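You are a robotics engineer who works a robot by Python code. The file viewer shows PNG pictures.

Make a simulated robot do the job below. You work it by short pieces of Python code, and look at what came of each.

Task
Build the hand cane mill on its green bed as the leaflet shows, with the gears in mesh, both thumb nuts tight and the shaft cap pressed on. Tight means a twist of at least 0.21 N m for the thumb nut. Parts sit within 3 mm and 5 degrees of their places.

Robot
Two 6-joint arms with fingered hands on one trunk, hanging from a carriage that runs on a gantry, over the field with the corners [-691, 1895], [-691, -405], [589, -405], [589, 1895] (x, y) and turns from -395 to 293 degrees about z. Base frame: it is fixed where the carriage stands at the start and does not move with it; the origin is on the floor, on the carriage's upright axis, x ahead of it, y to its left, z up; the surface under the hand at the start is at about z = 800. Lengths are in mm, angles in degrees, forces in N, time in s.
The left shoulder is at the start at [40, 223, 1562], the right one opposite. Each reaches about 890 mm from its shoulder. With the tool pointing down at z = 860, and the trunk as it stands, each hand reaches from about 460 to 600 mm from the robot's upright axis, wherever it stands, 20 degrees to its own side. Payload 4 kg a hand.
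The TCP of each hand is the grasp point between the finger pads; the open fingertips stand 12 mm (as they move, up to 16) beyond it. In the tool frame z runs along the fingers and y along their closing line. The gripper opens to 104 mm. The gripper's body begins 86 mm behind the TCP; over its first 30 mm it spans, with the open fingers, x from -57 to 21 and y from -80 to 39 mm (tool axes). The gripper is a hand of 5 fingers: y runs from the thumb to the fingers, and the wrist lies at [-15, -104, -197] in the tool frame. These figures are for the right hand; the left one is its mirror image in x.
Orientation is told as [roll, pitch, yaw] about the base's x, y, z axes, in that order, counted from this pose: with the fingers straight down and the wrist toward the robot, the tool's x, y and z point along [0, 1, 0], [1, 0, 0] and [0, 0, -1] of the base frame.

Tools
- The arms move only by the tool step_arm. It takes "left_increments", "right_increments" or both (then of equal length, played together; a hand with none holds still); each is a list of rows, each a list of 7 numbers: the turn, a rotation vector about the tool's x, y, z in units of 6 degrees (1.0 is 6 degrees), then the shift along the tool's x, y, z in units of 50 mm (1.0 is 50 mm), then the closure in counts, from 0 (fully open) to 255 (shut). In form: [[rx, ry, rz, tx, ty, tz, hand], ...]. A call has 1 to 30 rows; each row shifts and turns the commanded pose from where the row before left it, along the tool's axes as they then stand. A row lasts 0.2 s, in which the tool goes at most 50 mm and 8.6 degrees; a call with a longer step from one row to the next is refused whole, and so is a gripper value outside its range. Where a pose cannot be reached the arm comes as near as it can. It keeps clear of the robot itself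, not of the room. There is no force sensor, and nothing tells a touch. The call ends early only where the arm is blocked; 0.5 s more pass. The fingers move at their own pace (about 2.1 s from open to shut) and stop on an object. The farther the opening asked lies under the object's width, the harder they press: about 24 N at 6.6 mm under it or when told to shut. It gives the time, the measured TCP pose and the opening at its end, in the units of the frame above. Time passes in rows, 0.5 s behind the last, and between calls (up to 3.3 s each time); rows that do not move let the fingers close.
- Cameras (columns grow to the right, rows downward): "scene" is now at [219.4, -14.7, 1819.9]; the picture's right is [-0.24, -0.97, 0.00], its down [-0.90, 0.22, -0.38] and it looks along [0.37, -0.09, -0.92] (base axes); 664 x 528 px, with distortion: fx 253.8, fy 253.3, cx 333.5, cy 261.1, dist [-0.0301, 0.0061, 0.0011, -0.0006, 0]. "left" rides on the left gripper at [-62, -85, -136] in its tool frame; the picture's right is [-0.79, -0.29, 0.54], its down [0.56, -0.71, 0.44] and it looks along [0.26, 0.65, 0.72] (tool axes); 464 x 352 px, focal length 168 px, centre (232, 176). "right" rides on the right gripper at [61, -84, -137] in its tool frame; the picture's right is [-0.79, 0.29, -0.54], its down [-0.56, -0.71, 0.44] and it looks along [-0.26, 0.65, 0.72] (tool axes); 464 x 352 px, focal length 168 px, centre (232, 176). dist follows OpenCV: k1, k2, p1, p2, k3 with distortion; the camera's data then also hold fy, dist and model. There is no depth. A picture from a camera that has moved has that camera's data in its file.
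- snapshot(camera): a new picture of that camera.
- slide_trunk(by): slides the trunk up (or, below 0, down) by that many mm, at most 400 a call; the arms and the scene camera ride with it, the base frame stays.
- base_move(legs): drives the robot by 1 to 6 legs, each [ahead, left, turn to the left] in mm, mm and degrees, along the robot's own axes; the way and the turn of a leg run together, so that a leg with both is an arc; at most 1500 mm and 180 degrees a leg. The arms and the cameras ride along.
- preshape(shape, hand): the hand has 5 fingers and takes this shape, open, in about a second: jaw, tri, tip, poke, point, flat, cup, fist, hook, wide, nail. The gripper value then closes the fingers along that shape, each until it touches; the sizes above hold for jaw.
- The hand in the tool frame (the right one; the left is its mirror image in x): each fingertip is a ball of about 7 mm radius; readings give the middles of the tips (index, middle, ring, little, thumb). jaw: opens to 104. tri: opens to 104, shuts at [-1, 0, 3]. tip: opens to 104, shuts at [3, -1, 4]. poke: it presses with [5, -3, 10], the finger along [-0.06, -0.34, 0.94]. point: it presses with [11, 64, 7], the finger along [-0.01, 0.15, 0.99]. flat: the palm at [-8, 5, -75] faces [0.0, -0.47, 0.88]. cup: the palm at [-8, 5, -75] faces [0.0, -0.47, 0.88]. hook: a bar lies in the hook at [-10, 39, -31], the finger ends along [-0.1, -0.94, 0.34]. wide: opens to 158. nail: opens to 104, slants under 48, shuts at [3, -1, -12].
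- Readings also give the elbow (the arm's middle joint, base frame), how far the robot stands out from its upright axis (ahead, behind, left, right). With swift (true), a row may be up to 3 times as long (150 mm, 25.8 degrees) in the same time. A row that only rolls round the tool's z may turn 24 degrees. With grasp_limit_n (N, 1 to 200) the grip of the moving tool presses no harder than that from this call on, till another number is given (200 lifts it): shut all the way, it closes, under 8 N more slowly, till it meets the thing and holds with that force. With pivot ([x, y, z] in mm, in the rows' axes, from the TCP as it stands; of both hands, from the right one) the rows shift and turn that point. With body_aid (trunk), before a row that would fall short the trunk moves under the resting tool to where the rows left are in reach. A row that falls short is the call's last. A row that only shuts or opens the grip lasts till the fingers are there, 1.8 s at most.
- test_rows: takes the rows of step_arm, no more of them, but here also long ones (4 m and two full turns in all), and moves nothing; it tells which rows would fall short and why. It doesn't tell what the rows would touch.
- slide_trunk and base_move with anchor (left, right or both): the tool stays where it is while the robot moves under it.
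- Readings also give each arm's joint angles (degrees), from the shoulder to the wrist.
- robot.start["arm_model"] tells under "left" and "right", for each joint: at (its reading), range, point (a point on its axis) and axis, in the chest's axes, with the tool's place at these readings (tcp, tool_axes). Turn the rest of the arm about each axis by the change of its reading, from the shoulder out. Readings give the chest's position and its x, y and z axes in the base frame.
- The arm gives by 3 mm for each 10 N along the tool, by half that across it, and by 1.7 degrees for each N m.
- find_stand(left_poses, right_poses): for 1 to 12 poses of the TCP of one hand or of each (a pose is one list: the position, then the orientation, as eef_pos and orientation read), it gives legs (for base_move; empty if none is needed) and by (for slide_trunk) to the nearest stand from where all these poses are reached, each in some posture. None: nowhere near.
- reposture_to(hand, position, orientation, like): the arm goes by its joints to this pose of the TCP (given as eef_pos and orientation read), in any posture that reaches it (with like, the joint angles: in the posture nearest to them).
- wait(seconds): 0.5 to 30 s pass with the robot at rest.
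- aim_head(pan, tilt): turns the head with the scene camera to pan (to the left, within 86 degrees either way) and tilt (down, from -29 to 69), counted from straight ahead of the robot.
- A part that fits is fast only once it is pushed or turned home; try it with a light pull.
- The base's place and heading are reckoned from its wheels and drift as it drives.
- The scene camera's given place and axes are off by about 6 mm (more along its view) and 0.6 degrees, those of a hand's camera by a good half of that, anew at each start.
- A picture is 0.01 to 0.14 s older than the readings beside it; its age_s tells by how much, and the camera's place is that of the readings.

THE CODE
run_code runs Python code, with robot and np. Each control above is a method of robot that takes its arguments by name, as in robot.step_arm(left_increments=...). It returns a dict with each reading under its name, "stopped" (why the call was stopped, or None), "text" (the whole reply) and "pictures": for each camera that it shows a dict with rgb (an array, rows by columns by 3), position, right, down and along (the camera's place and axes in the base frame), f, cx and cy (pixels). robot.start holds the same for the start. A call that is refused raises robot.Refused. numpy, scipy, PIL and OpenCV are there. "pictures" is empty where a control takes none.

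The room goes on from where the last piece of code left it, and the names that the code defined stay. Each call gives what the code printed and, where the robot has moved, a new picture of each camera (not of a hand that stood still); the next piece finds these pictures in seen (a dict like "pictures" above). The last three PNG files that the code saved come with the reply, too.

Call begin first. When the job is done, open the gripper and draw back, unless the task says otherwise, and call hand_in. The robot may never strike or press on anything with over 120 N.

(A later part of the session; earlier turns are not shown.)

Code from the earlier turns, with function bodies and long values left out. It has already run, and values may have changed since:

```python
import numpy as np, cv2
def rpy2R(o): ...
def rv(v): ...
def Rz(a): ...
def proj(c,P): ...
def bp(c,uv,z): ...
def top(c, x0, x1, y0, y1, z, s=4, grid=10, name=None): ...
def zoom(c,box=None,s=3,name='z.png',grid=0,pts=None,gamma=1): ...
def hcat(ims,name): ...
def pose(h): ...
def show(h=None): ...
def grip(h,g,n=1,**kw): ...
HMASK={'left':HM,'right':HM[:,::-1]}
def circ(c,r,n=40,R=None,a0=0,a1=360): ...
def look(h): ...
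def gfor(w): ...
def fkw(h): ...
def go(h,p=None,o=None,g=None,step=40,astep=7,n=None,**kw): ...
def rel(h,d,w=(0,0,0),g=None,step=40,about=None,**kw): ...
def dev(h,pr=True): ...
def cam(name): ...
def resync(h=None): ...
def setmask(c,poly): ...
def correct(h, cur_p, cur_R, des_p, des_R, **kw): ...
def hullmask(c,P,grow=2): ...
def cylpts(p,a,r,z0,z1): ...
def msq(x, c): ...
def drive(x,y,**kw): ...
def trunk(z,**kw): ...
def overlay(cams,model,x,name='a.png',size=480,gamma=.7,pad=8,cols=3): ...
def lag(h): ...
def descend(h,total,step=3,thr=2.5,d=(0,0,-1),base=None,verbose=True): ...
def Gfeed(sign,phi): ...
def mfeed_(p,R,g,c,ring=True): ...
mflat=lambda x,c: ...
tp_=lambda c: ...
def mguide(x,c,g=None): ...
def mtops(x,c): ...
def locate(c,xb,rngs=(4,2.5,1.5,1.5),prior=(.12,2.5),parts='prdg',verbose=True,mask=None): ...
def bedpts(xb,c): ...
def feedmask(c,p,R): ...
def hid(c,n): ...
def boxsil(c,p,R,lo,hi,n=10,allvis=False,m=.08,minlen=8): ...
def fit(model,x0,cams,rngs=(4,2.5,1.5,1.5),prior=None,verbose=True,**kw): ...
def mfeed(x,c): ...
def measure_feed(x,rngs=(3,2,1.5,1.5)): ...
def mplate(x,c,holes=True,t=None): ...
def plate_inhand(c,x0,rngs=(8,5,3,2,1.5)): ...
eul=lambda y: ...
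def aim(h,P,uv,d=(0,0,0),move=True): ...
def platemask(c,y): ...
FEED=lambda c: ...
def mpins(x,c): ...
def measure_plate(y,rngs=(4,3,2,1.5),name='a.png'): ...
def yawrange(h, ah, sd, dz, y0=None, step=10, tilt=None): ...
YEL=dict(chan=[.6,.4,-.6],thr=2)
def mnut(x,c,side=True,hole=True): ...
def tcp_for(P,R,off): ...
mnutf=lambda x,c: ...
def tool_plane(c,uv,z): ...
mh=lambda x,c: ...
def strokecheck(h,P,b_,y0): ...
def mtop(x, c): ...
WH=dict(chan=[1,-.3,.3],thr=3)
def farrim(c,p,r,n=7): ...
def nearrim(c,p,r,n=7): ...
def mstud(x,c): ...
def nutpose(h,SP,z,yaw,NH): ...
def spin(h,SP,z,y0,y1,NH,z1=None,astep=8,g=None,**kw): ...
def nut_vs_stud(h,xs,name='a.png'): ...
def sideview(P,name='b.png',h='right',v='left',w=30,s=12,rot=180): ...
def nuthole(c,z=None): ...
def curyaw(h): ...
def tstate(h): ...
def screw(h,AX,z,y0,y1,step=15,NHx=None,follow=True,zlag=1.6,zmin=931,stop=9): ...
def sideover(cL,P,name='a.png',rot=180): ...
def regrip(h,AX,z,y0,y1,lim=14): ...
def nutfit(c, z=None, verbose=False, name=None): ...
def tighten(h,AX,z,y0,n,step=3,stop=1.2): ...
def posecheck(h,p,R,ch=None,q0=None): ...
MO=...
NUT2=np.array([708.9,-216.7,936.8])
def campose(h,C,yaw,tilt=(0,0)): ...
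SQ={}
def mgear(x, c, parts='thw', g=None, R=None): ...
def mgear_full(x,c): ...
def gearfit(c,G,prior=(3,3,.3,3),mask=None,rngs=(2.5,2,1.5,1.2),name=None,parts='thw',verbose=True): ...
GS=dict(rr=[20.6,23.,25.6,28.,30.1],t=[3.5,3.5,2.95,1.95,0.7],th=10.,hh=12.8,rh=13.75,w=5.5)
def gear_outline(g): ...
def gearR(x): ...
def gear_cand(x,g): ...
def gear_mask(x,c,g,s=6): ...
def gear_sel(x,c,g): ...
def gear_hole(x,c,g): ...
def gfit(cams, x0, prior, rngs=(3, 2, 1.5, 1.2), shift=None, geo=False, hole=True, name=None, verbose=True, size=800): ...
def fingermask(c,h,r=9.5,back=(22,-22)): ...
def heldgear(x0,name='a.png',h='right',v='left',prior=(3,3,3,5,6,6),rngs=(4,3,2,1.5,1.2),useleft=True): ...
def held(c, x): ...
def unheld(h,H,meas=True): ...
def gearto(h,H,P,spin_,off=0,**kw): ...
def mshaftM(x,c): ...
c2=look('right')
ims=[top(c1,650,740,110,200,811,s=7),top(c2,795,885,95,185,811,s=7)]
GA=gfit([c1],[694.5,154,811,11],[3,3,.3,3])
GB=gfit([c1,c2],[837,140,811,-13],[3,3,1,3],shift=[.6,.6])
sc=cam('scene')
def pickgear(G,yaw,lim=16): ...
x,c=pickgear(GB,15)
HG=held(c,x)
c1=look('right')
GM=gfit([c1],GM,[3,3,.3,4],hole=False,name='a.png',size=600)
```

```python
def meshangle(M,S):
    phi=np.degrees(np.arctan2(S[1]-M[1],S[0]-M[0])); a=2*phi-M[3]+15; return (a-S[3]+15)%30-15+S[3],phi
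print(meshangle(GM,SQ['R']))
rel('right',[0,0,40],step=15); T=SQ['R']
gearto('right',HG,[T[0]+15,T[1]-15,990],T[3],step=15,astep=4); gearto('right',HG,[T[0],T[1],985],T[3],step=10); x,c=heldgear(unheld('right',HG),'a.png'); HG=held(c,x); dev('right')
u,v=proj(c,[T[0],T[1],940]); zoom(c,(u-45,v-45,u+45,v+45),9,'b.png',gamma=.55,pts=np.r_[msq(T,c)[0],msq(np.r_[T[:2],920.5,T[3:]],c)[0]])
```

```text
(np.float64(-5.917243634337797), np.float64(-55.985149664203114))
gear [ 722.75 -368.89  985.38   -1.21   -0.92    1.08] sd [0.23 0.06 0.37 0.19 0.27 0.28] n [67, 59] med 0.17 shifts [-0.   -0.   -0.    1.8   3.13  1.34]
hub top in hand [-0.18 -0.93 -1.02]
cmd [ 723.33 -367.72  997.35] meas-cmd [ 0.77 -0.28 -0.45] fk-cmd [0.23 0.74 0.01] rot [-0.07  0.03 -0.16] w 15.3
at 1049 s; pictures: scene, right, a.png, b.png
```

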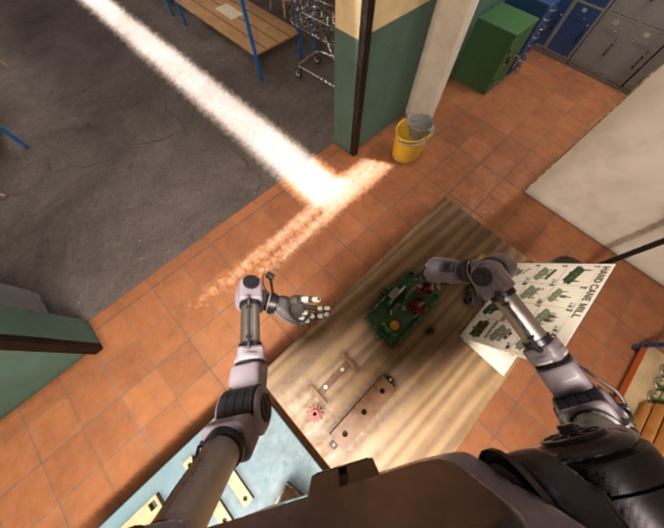

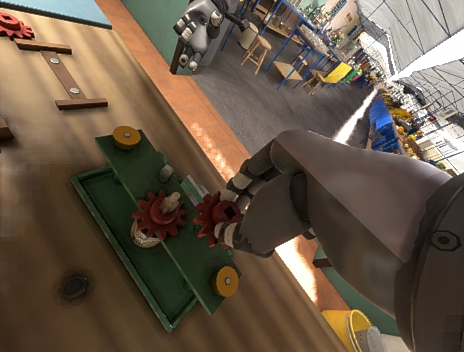

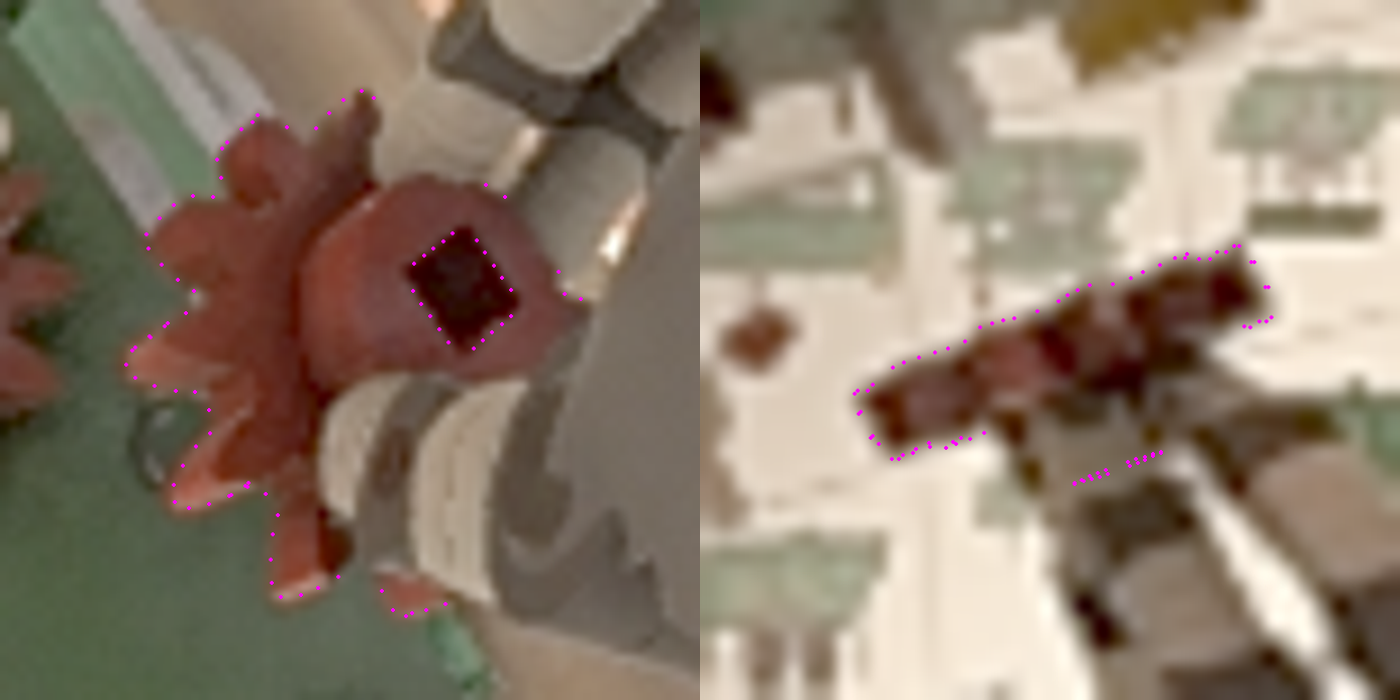

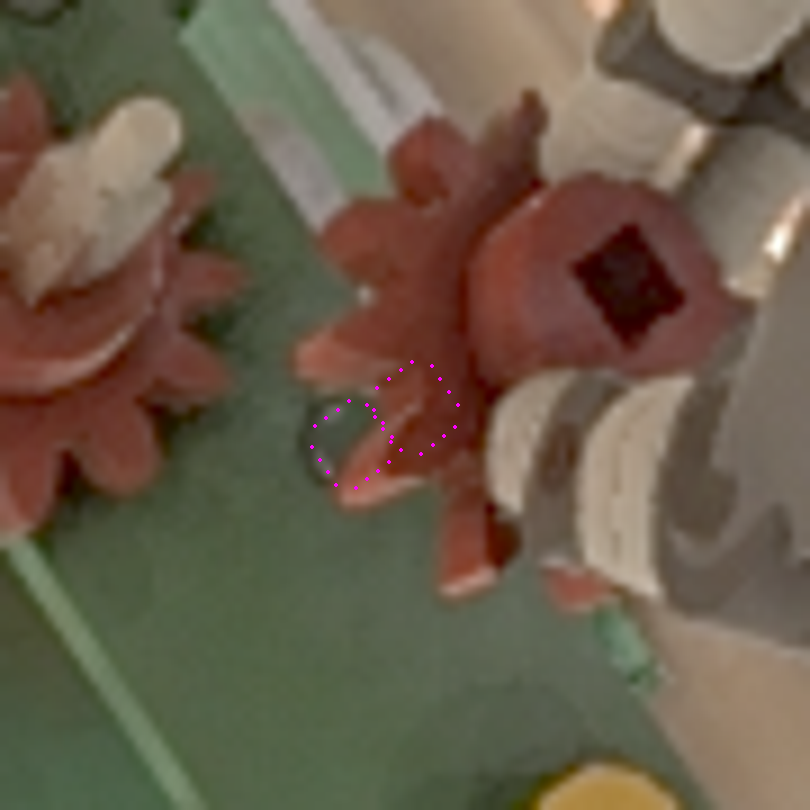

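```python
def refM(c,x=None,verbose=True):
    cm=dict(c,mask=HMASK['right'].copy())
    if x is not None: cm['mask']|=hullmask(c,gear_cand(x,GS)[0],1)
    cm['mask']|=hullmask(c,cylpts(np.r_[GM[:2],0],np.array([0,0,1.]),7.5,944,991),1)
    return gfit([cm],GM,[3,3,.05,4],hole=False,verbose=verbose)
def gearcorr(x,c,P,spin_,tilt=(0,0),**kw):
    return correct('right',x[:3],gearR(x),P,rv([tilt[0],tilt[1],0])@Rz(spin_),**kw)
m=refM(c,x); gearcorr(x,c,np.r_[T[:2]+(m-GM)[:2],963],T[3],step=8)
x,c=heldgear(unheld('right',HG),'a.png'); HG=held(c,x); m=refM(c,x); d=T[:2]+(m-GM)[:2]-x[:2]; print('to go',d)
if np.abs(d).max()>.6: rel('right',np.r_[d,0])
b=lag('right'); s,e=descend('right',x[2]-945,2,2.0,base=b)
x,c=heldgear(unheld('right',HG),'a.png',useleft=False,prior=(2,2,1.5,4,1,1)); m=refM(c,x); dev('right')
```

```text
gear [ 693.68 -324.99  930.95   89.5 ] sd [0.06 0.06 0.05 0.11] n [114] med 0.21 shifts 
gear [ 722.88 -369.    963.13   -1.25   -0.44    0.06] sd [0.22 0.06 0.35 0.19 0.27 0.31] n [68, 58] med 0.19 shifts [-0.   -0.   -0.    1.68  3.95  1.25]
hub top in hand [-0.16 -1.25 -1.01]
gear [ 692.61 -324.56  930.94   89.69] sd [0.06 0.05 0.05 0.1 ] n [113] med 0.19 shifts 
to go [-0.56  0.41]
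descend (travel, held back) [(2, 0.1), (4, 0.6), (6, -0.5), (8, 0.2), (10, -0.6), (12, -0.1), (14, -1.1), (16, -0.4), (18, -0.4), (np.float64(18.1), -0.2)] lateral [0.43 0.56 0.  ] cmd [ 723.75 -368.04  956.87]
gear [ 722.47 -368.85  943.78   -2.99   -0.51    0.9 ] sd [0.25 0.07 0.39 0.25 0.39 0.49] n [57] med 0.2 shifts 
hub top in hand [-0.11 -0.14 -0.17]
gear [ 692.67 -324.75  930.95   89.47] sd [0.06 0.05 0.05 0.1 ] n [96] med 0.19 shifts 
cmd [ 723.75 -368.04  956.87] meas-cmd [-1.95 -0.76 -0.77] fk-cmd [-0.48  0.62 -0.12] rot [-0.13  0.3  -0.2 ] w 15.3
at 1056 s; pictures: scene, right, a.png
```

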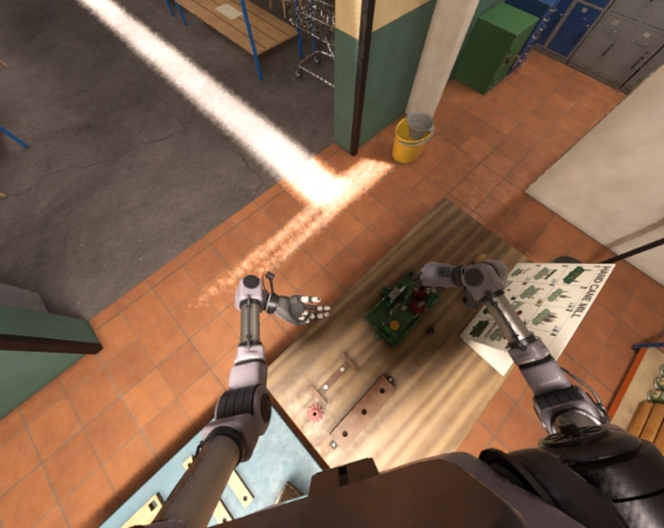

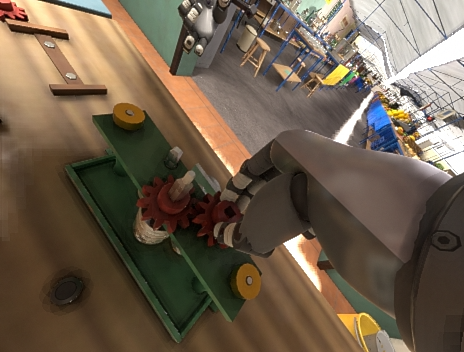

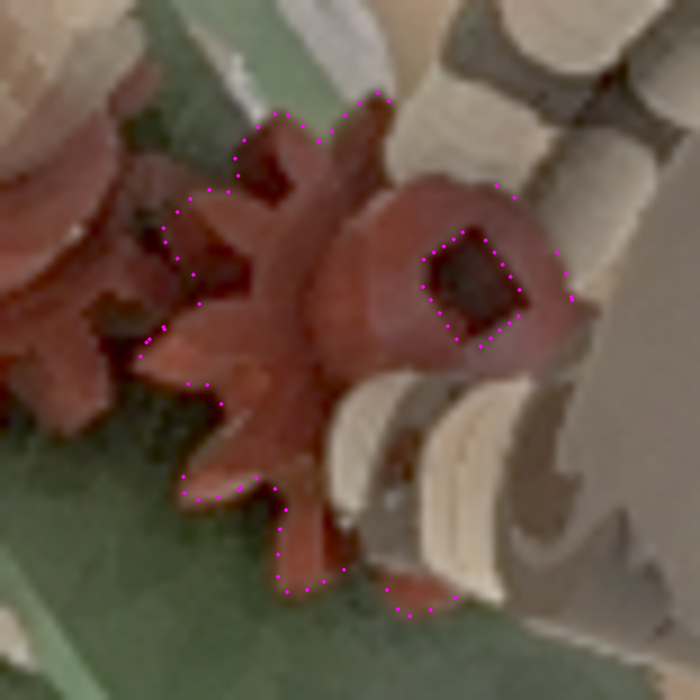

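```python
HG=held(c,x); tgt,phi=meshangle(m,x); print(tgt,phi)
rel('right',[0,0,0],[0,0,tgt-x[3]-.3],about=unheld('right',HG,False)[:3],astep=2)
x,c=heldgear(unheld('right',HG),'b.png',useleft=False,prior=(2,2,1.5,4,1,1)); HG=held(c,x); dev('right')
s,e=descend('right',17,1.5,1.8,base=b); print(pose('right')[0],fkw('right')[0])
c,cL=sideview(np.r_[T[:2],932],'a.png',w=40,s=9)
```

```text
-6.374755979829418 -55.9523208269298
gear [ 722.64 -368.49  944.2    -5.92   -0.7     0.17] sd [0.27 0.07 0.4  0.25 0.37 0.45] n [53] med 0.18 shifts 
hub top in hand [-0.01 -0.56 -1.02]
cmd [ 723.76 -368.05  956.87] meas-cmd [-1.76 -0.65 -0.77] fk-cmd [0.07 0.49 0.14] rot [ 0.27 -0.07  0.4 ] w 15.3
descend (travel, held back) [(1.5, 0.4), (3.0, -0.1), (4.5, 0.5), (6.0, -0.3), (7.5, -0.1), (9.0, -0.5), (10.5, 0.2), (12.0, 0.2), (13.5, -0.4), (15.0, 0.2), (16.5, 1.7), (17.0, 2.3)] lateral [0.08 0.34 0.  ] cmd [ 723.65 -368.74  939.98]
[ 724.2 -368.8  941.8] [ 723.84 -367.57  942.9 ]
at 1064 s; pictures: scene, right, b.png, a.png
```

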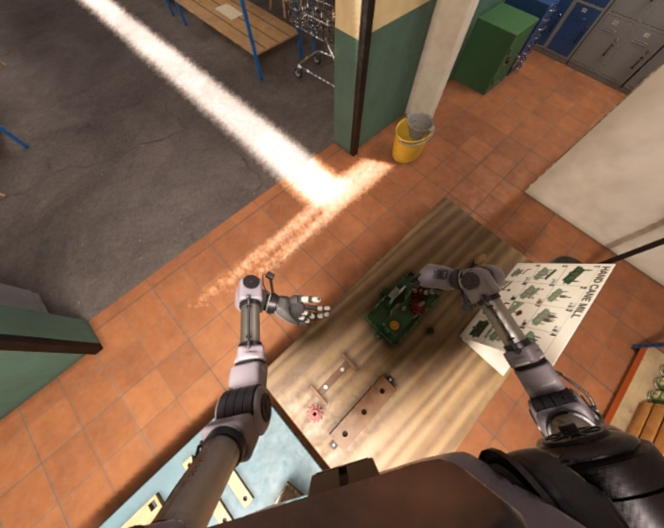

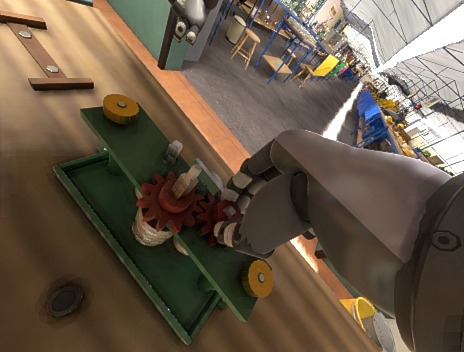

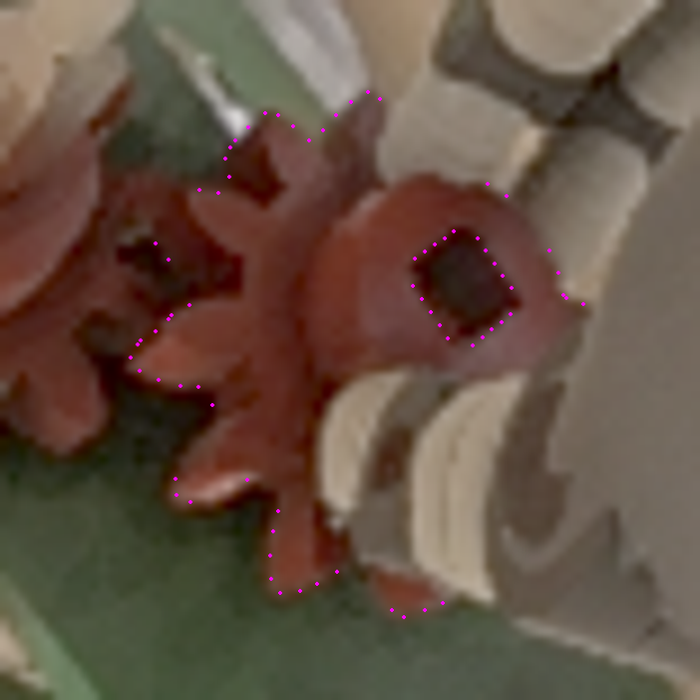

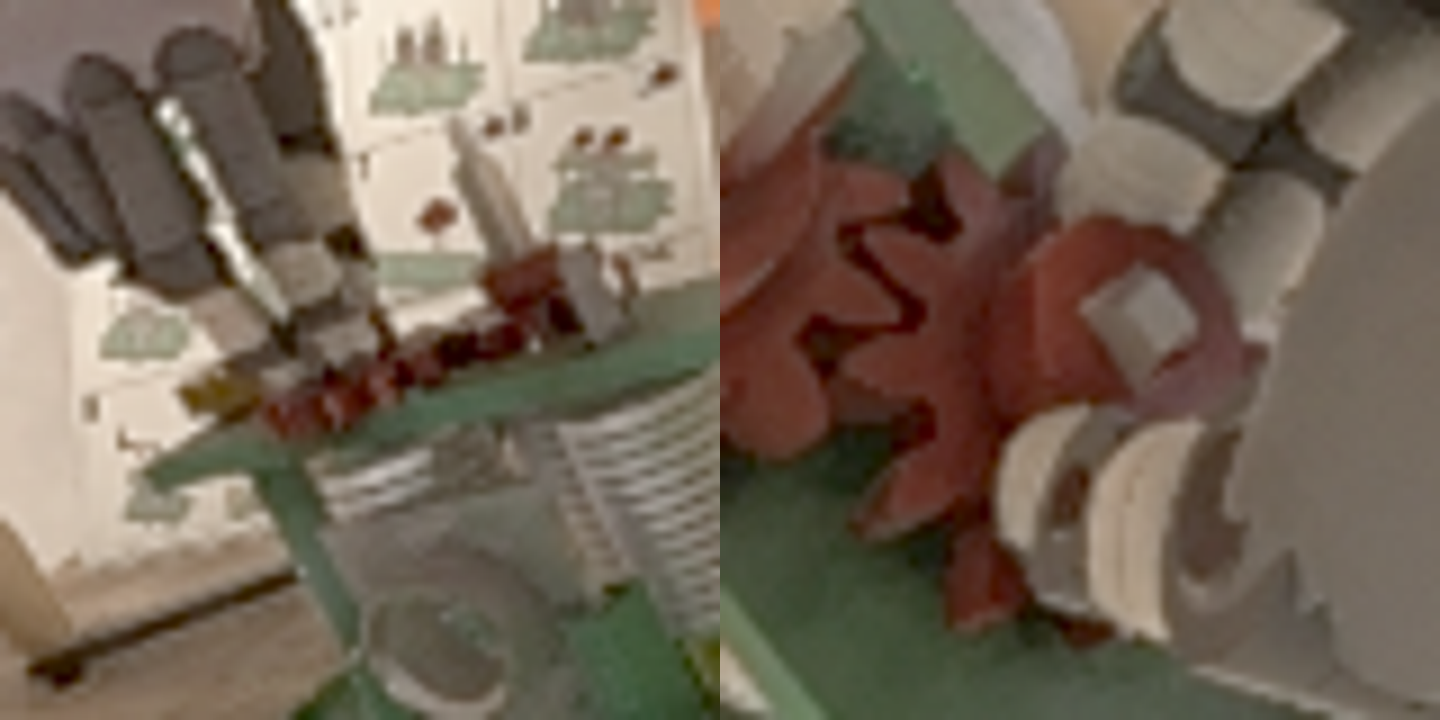

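```python
rel('right',[0,0,2.5]); grip('right',gfor(36)); rel('right',[0,0,20],step=8); rel('right',[0,0,65],step=20); 
go('right',*campose('right',[715,-350,1160],5),step=25); c1=look('right'); top(c1,655,765,-410,-260,931,s=6,grid=0,name='c.png')
go('right',[800,-330,1030],[0,0,5]); drive(585,560); resync('right')
go('right',[740,150,980],[0,0,0]); c1=setmask(look('right'),MO); GA=gfit([c1],GA,[3,3,.3,3],name='a.png',size=500)
```

```text
gear [697.13 153.71 810.55  11.07] sd [0.06 0.08 0.28 0.11] n [149] med 0.17 shifts
at 1075 s; pictures: scene, right, left, c.png, a.png
```

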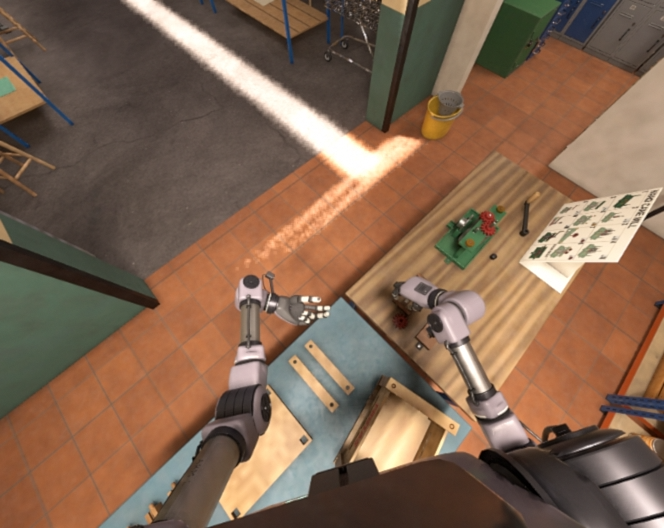

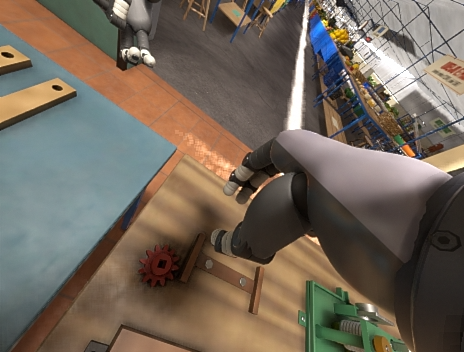

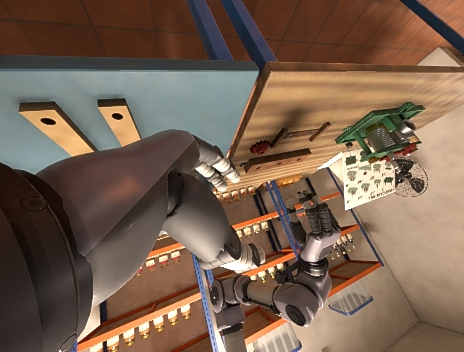

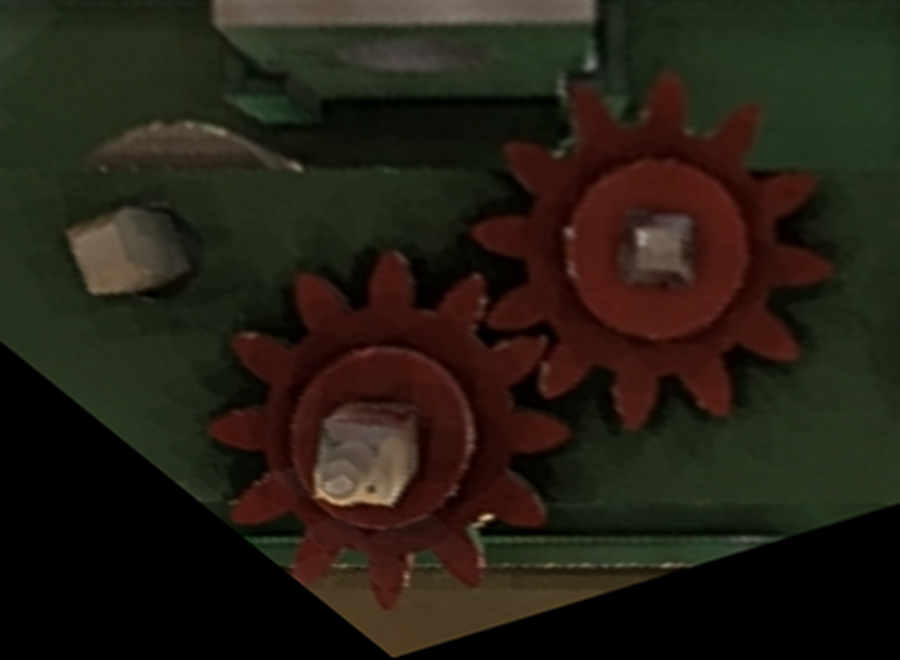

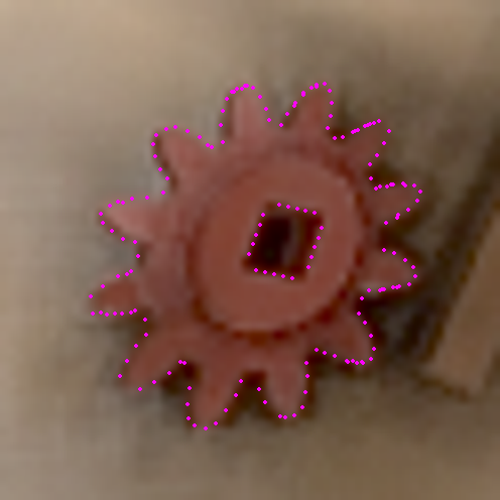

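```python
x,c=pickgear(GA,2); HG=held(c,x)
```

```text
gear [696.14 153.33 810.68  10.77] sd [0.16 0.1  0.29 0.13] n [87] med 0.13 shifts 
hub top in hand [-0.96 -0.36 21.47]
descend (travel, held back) [(6, 0.0), (12, 0.7), (np.float64(17.5), 1.1)] lateral [0.2  0.21 0.  ] cmd [695.13 154.67 828.08]
gear [696.48 153.92 810.77  10.83] sd [0.17 0.1  0.28 0.14] n [75] med 0.13 shifts 
hub top in hand [-0.9   0.73  4.9 ]
descend (travel, held back) [(1.5, 0.7), (3.0, 0.2), (4.5, 0.5), (np.float64(5.4), 0.6)] lateral [ 0.4  -0.68  0.  ] cmd [695.13 154.67 822.68]
cmd [695.13 154.67 822.68] meas-cmd [ 0.17 -0.77  1.32] fk-cmd [-0.   -1.21  0.5 ] rot [ 0.2   0.11 -0.2 ] w 21.4
gear [697.21 154.41 887.04  11.16   0.3    1.38] sd [0.2  0.12 0.35 0.19 0.35 0.35] n [72, 42] med 0.11 shifts [-0.   -0.   -0.    1.03  1.97  0.47]
hub top in hand [-0.08  2.18 -1.11]
at 1088 s; pictures: scene, right, b.png, a.png
```

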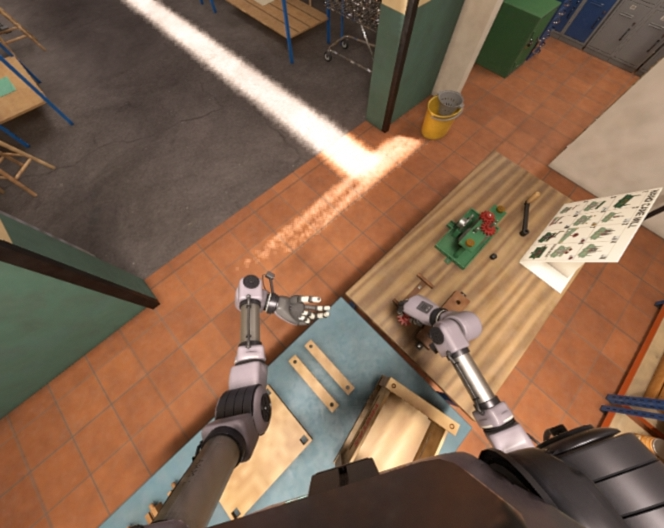

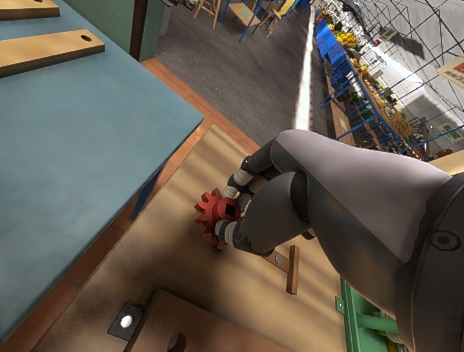

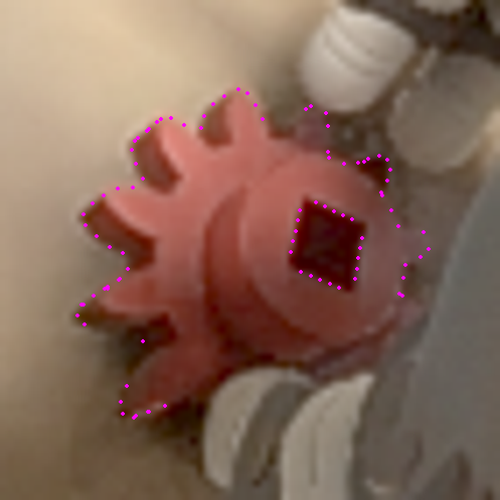

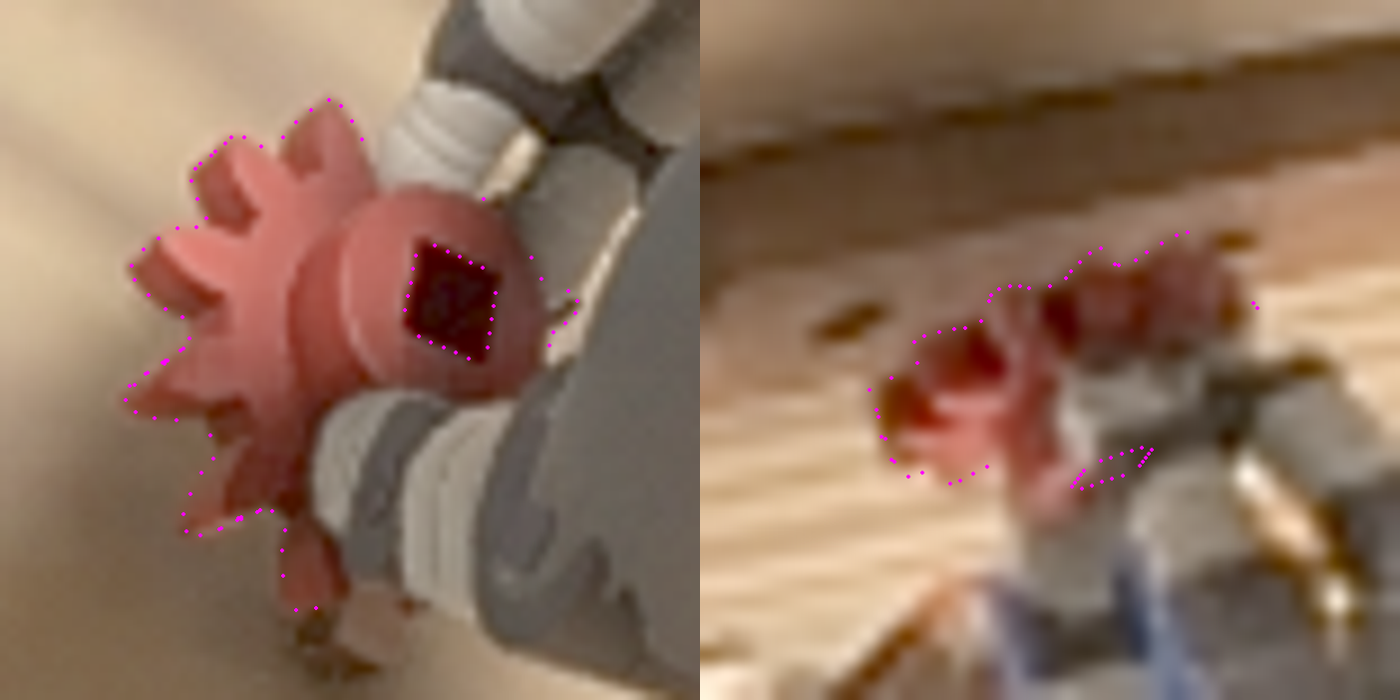

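```python
rel('right',[0,0,40],step=20); go('right',[810,125,1030],[0,0,5],step=20); drive(585,190)
go('right',*campose('right',[712,-296,1165],5),step=20,astep=4); c0=look('right')
go('right',*campose('right',[724,-283,1110],5),step=20); c1=look('right')
c1['mask']=HMASK['right']; c0['mask']=HMASK['right']
top(c0,655,765,-410,-260,931,s=6,grid=0,name='c.png')
SQ['L']=fit(msq,SQ['L'],[c1],rngs=(4,3,2,1.5,1.2),prior=[3,3,.1,8,.1],**WH)
m1=gfit([c1],GM,[3,3,.1,4],hole=False,name='a.png',size=600); m0=gfit([c0],GM,[3,3,.1,4],hole=False); s0=fit(msq,SQ['L'],[c0],rngs=(2,1.5,1.2),prior=[3,3,.1,8,.1],**WH)
overlay([c1],msq,SQ['L'],'b.png',size=400); print(lag('right'),SQ['L'][:2]-m1[:2],s0[:2]-m0[:2],meshangle(m1,SQ['L']))
```

```text
fit [ 723.28 -281.91  943.     20.86    5.34] sd [0.07 0.07 0.1  1.16 0.04] n [16] med 0.07
gear [ 692.79 -324.92  930.97   88.82] sd [0.05 0.07 0.1  0.13] n [51] med 0.19 shifts 
gear [ 693.55 -324.69  930.91   89.35] sd [0.04 0.04 0.1  0.07] n [124] med 0.19 shifts 
fit [ 722.34 -283.16  943.     10.71    5.22] sd [0.14 0.13 0.1  2.52 0.08] n [14] med 0.3
[-0.52  1.82 -1.05] [30.5 43. ] [28.79 41.54] (np.float64(35.50033515379839), np.float64(54.659113876731524))
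at 1098 s; pictures: scene, right, left, c.png, a.png, b.png
```

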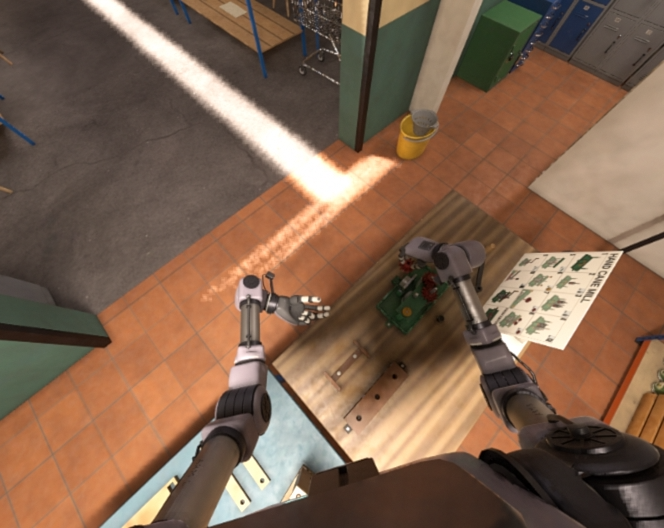

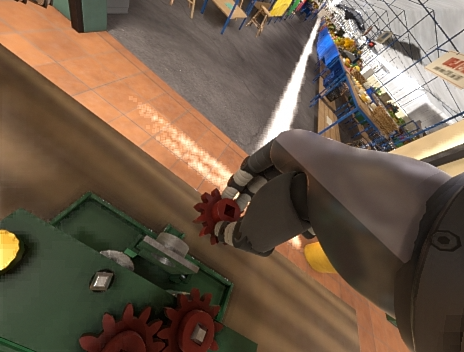

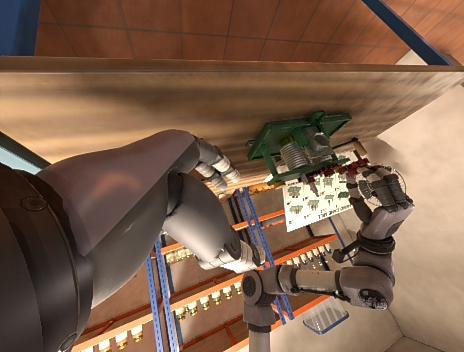

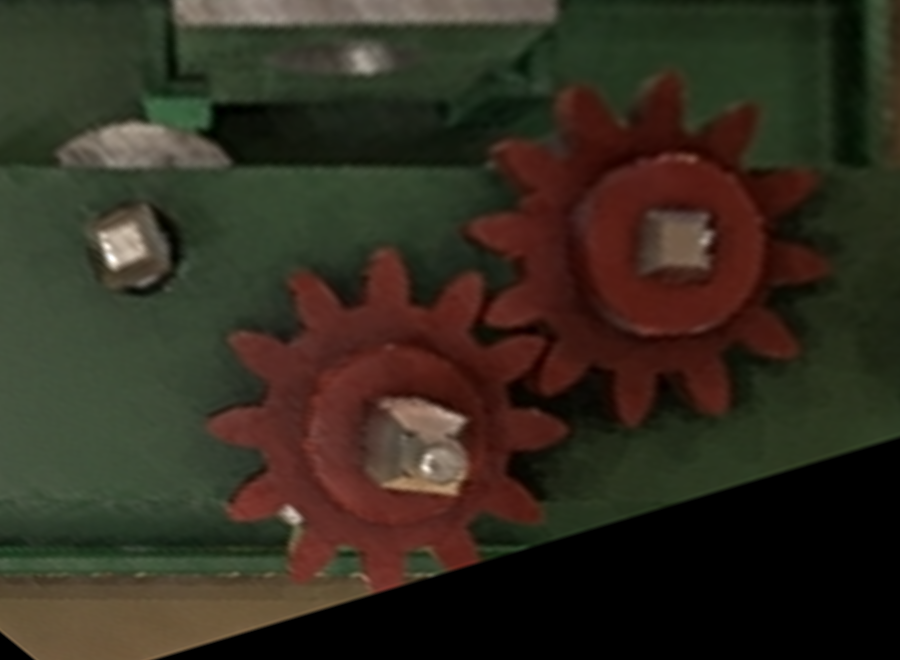

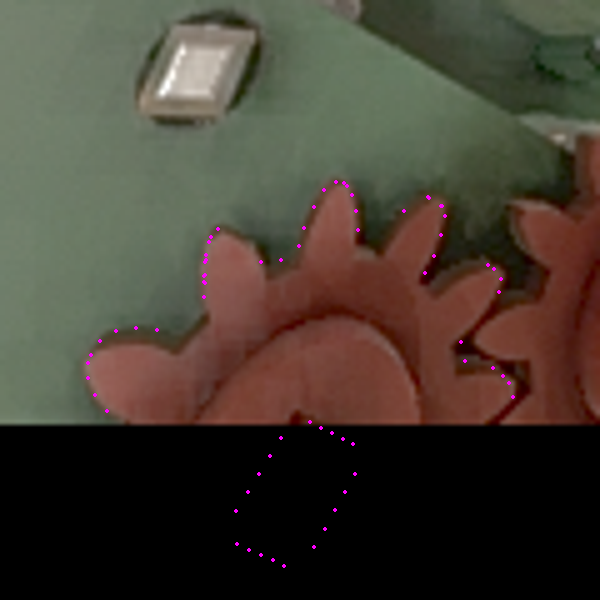

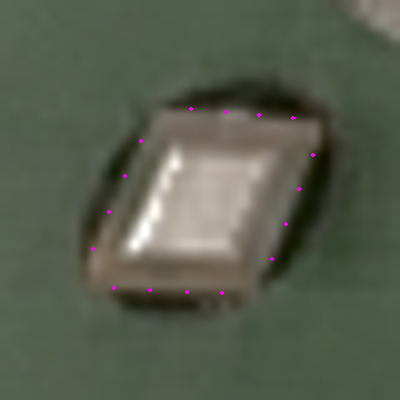

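```python
T=SQ['L'].copy(); T[3]=20.5; GM=np.array([693.2,-324.7,930.95,89.4])
rel('right',[0,0,35],step=15); o=lag('right')
gearto('right',HG,[T[0]+20,T[1]+5,1000],T[3],off=o,step=15,astep=4); gearto('right',HG,[T[0],T[1],992],T[3],off=o,step=10); x,c=heldgear(unheld('right',HG),'a.png'); HG=held(c,x); dev('right')
u,v=proj(c,[T[0],T[1],940]); zoom(c,(u-55,v-45,u+55,v+65),8,'b.png',gamma=.55,pts=np.r_[msq(T,c)[0],msq(np.r_[T[:2],920.5,T[3:]],c)[0]])
def nutref(c,P):
    return fit(lambda x,c:circ(np.r_[x,P[2]],15.0,48),P[:2],[dict(c,mask=HMASK['right'])],rngs=(3,2,1.5),prior=[3,3],verbose=False,**YEL)
N2=nutref(c0,NUT2); print('nut2 in views',N2,nutref(c1,NUT2),nutref(c,NUT2))
```

```text
gear [ 722.25 -282.91  992.99   21.47    0.99   -0.85] sd [0.21 0.1  0.33 0.18 0.23 0.23] n [73, 99] med 0.13 shifts [ 0.   -0.   -0.    0.91  1.17  1.26]
hub top in hand [ 0.35  1.03 -1.86]
cmd [ 720.97 -284.73 1003.67] meas-cmd [0.33 0.73 0.93] fk-cmd [-0.07  1.85 -0.03] rot [-0.07  0.06 -0.24] w 19.5
nut2 in views [ 708.49 -216.8 ] [ 707.96 -216.82] [ 708.9  -217.22]
at 1102 s; pictures: scene, right, a.png, b.png
```

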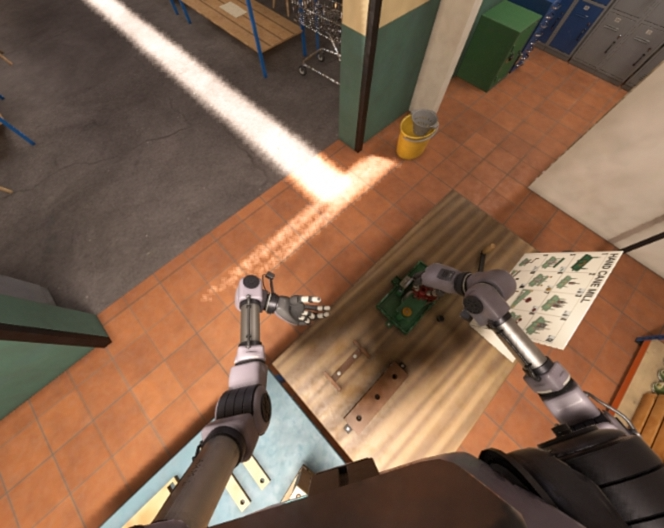

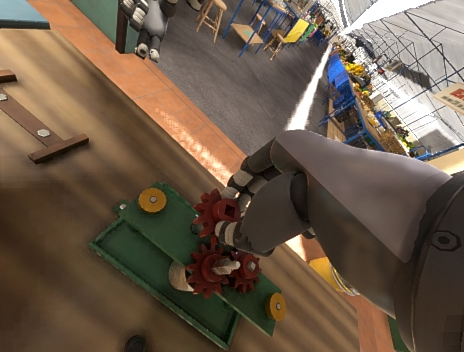

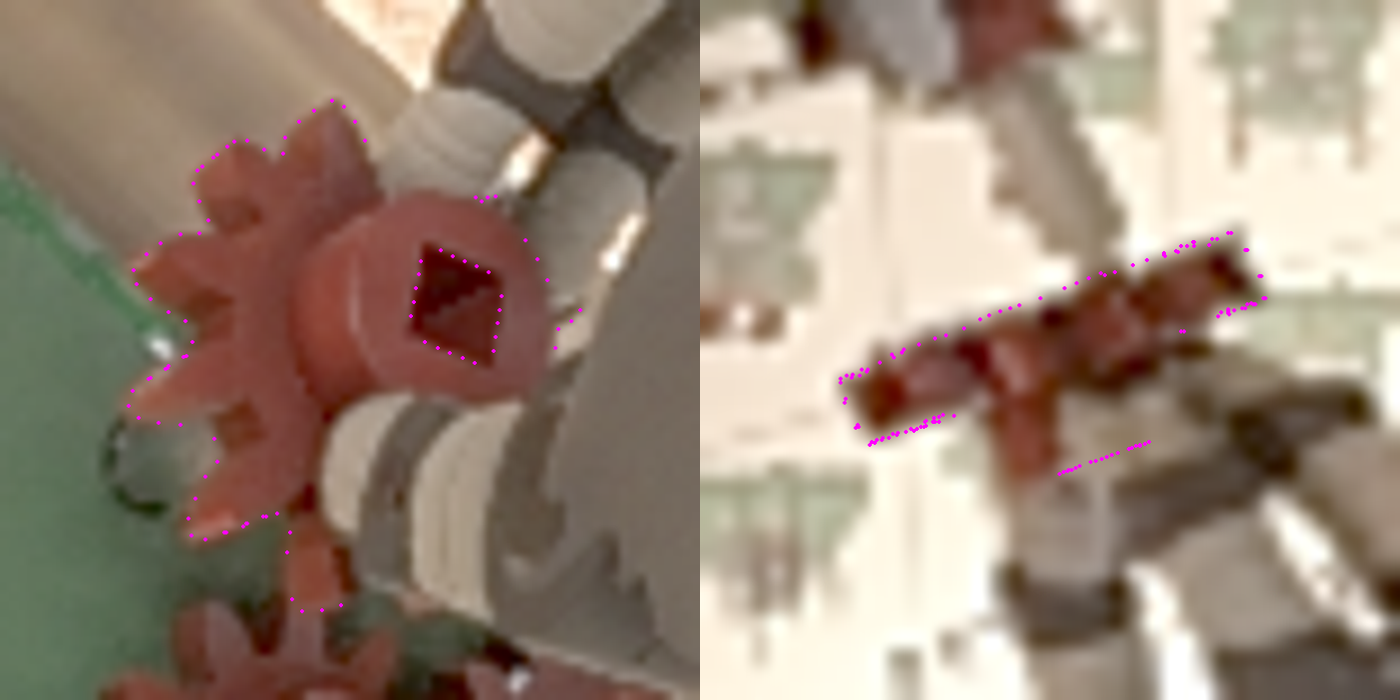

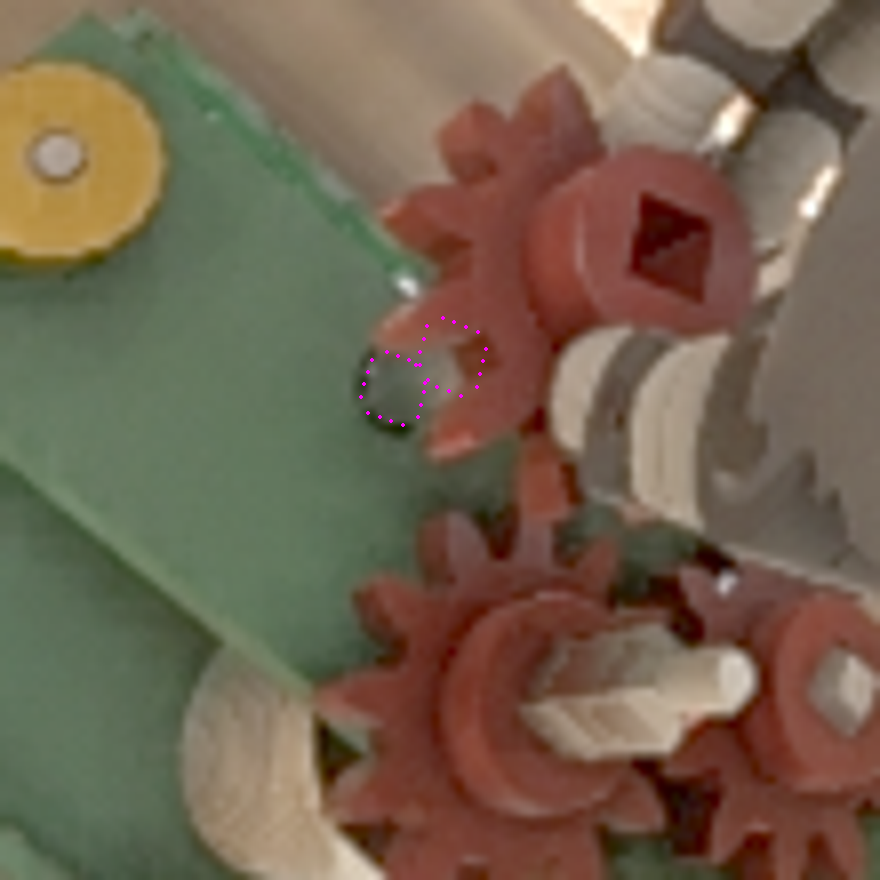

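```python
LN=T[:2]-nutref(c1,NUT2)
gearcorr(x,c,np.r_[(nutref(c,NUT2)+LN+T[:2])/2,964],T[3],step=7); dev('right')
x,c=heldgear(unheld('right',HG),'a.png'); HG=held(c,x); d=nutref(c,NUT2)+LN-x[:2]; m=refM(c,x); print('to go',d,m[:2]+[30.3,42.9]-x[:2],lag('right'))
u,v=proj(c,[T[0],T[1],940]); zoom(c,(u-55,v-45,u+55,v+65),8,'b.png',gamma=.55)
```

```text
cmd [ 722.61 -283.73  974.72] meas-cmd [-1.61  1.83  1.88] fk-cmd [-1.31  1.63 -0.12] rot [ 0.16 -0.02  0.23] w 18.7
gear [ 721.82 -281.36  964.73   19.86    0.08   -1.04] sd [0.22 0.1  0.35 0.18 0.27 0.31] n [74, 58] med 0.16 shifts [-0.   -0.   -0.    0.7   2.57  2.1 ]
hub top in hand [ 0.81  0.   -1.37]
gear [ 693.56 -324.89  930.95   89.47] sd [0.08 0.12 0.05 0.19] n [44] med 0.21 shifts 
to go [ 1.87 -0.13] [ 2.04 -0.63] [-1.37  1.79  0.58]
at 1104 s; pictures: scene, right, a.png, b.png
```

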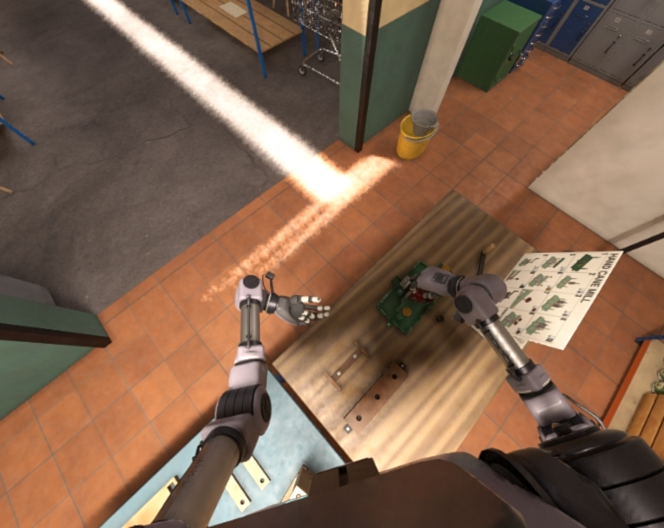

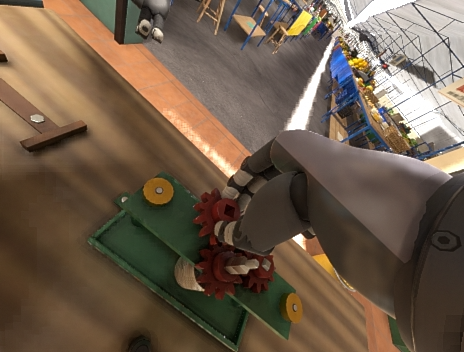

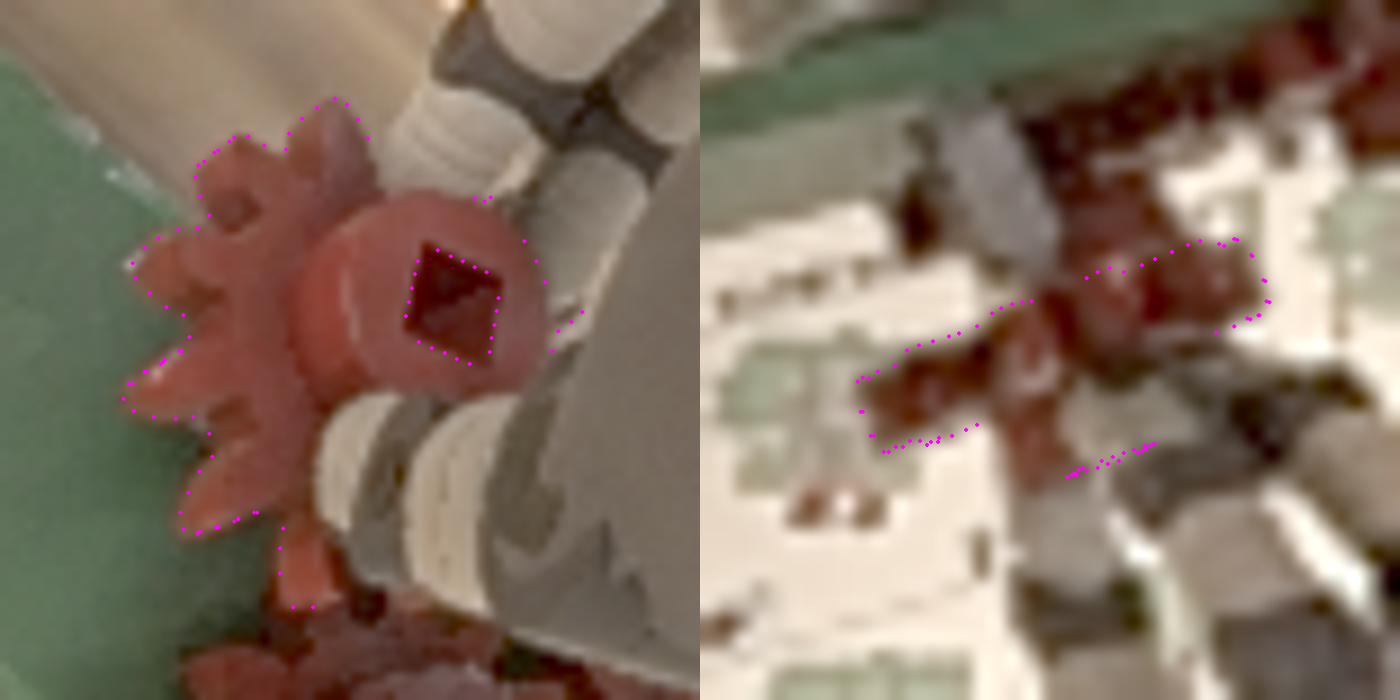

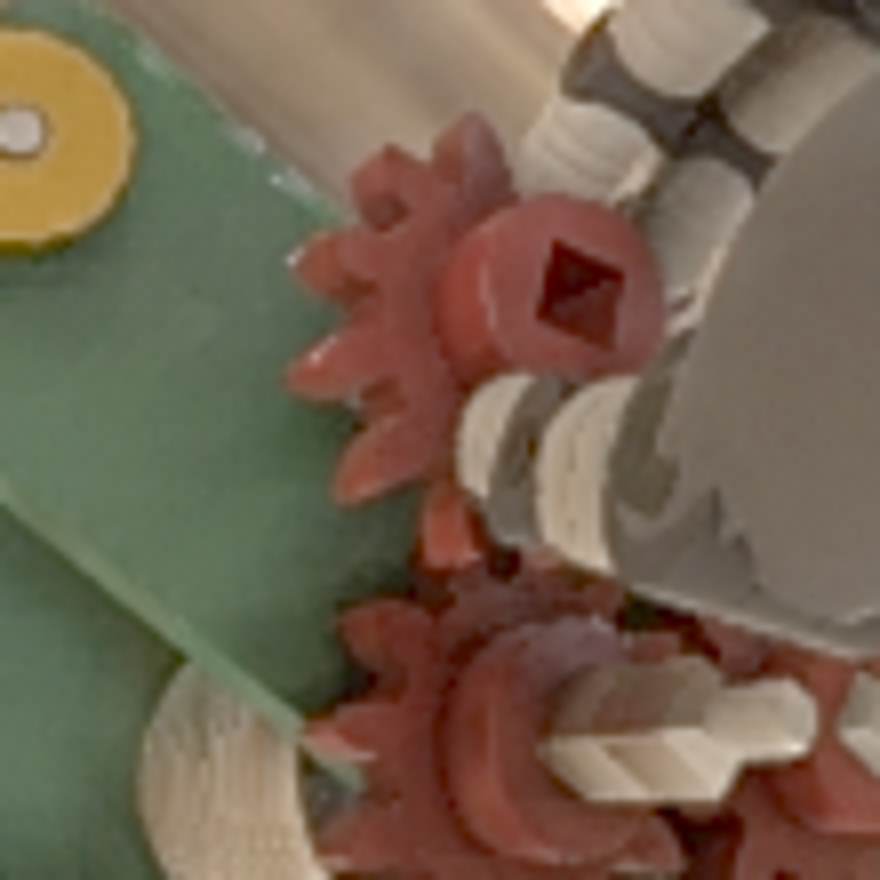

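```python
rel('right',[1.9,-0.3,-1],[0,0.7,0.4],about=unheld('right',HG,False)[:3])
x,c=heldgear(unheld('right',HG),'b.png'); HG=held(c,x); d=nutref(c,NUT2)+LN-x[:2]; print('to go',d)
if np.abs(d).max()>.8: rel('right',np.r_[d*.8,0])
b=lag('right'); s,e=descend('right',x[2]-945,2,2.0,base=b)
x,c=heldgear(unheld('right',HG),'a.png',useleft=False,prior=(2,2,1.5,4,1,1)); m=refM(c,x); dev('right')
```

```text
gear [ 724.23 -281.66  963.29   19.89    0.01    0.04] sd [0.22 0.11 0.36 0.19 0.31 0.36] n [75, 42] med 0.19 shifts [-0.   -0.   -0.    0.88  2.49  2.03]
hub top in hand [ 0.66  0.37 -1.87]
to go [-0.61 -0.2 ]
descend (travel, held back) [(2, 0.3), (4, 0.0), (6, -0.2), (8, 0.6), (10, 0.0), (12, 0.4), (14, 0.3), (16, 0.6), (18, 0.3), (np.float64(18.3), 0.6)] lateral [-0.59 -0.5   0.  ] cmd [ 724.65 -284.03  955.44]
gear [ 723.38 -281.42  944.17   20.07   -1.14    5.22] sd [0.22 0.1  0.39 0.19 0.4  0.41] n [71] med 0.18 shifts 
hub top in hand [ 1.33  1.24 -0.62]
gear [ 693.49 -325.02  930.95   89.15] sd [0.11 0.13 0.05 0.26] n [36] med 0.23 shifts 
cmd [ 724.65 -284.03  955.44] meas-cmd [-1.45  1.53  1.36] fk-cmd [-0.9   1.14  0.14] rot [ 0.11  0.08 -0.18] w 15.9
at 1111 s; pictures: scene, right, b.png, a.png
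```

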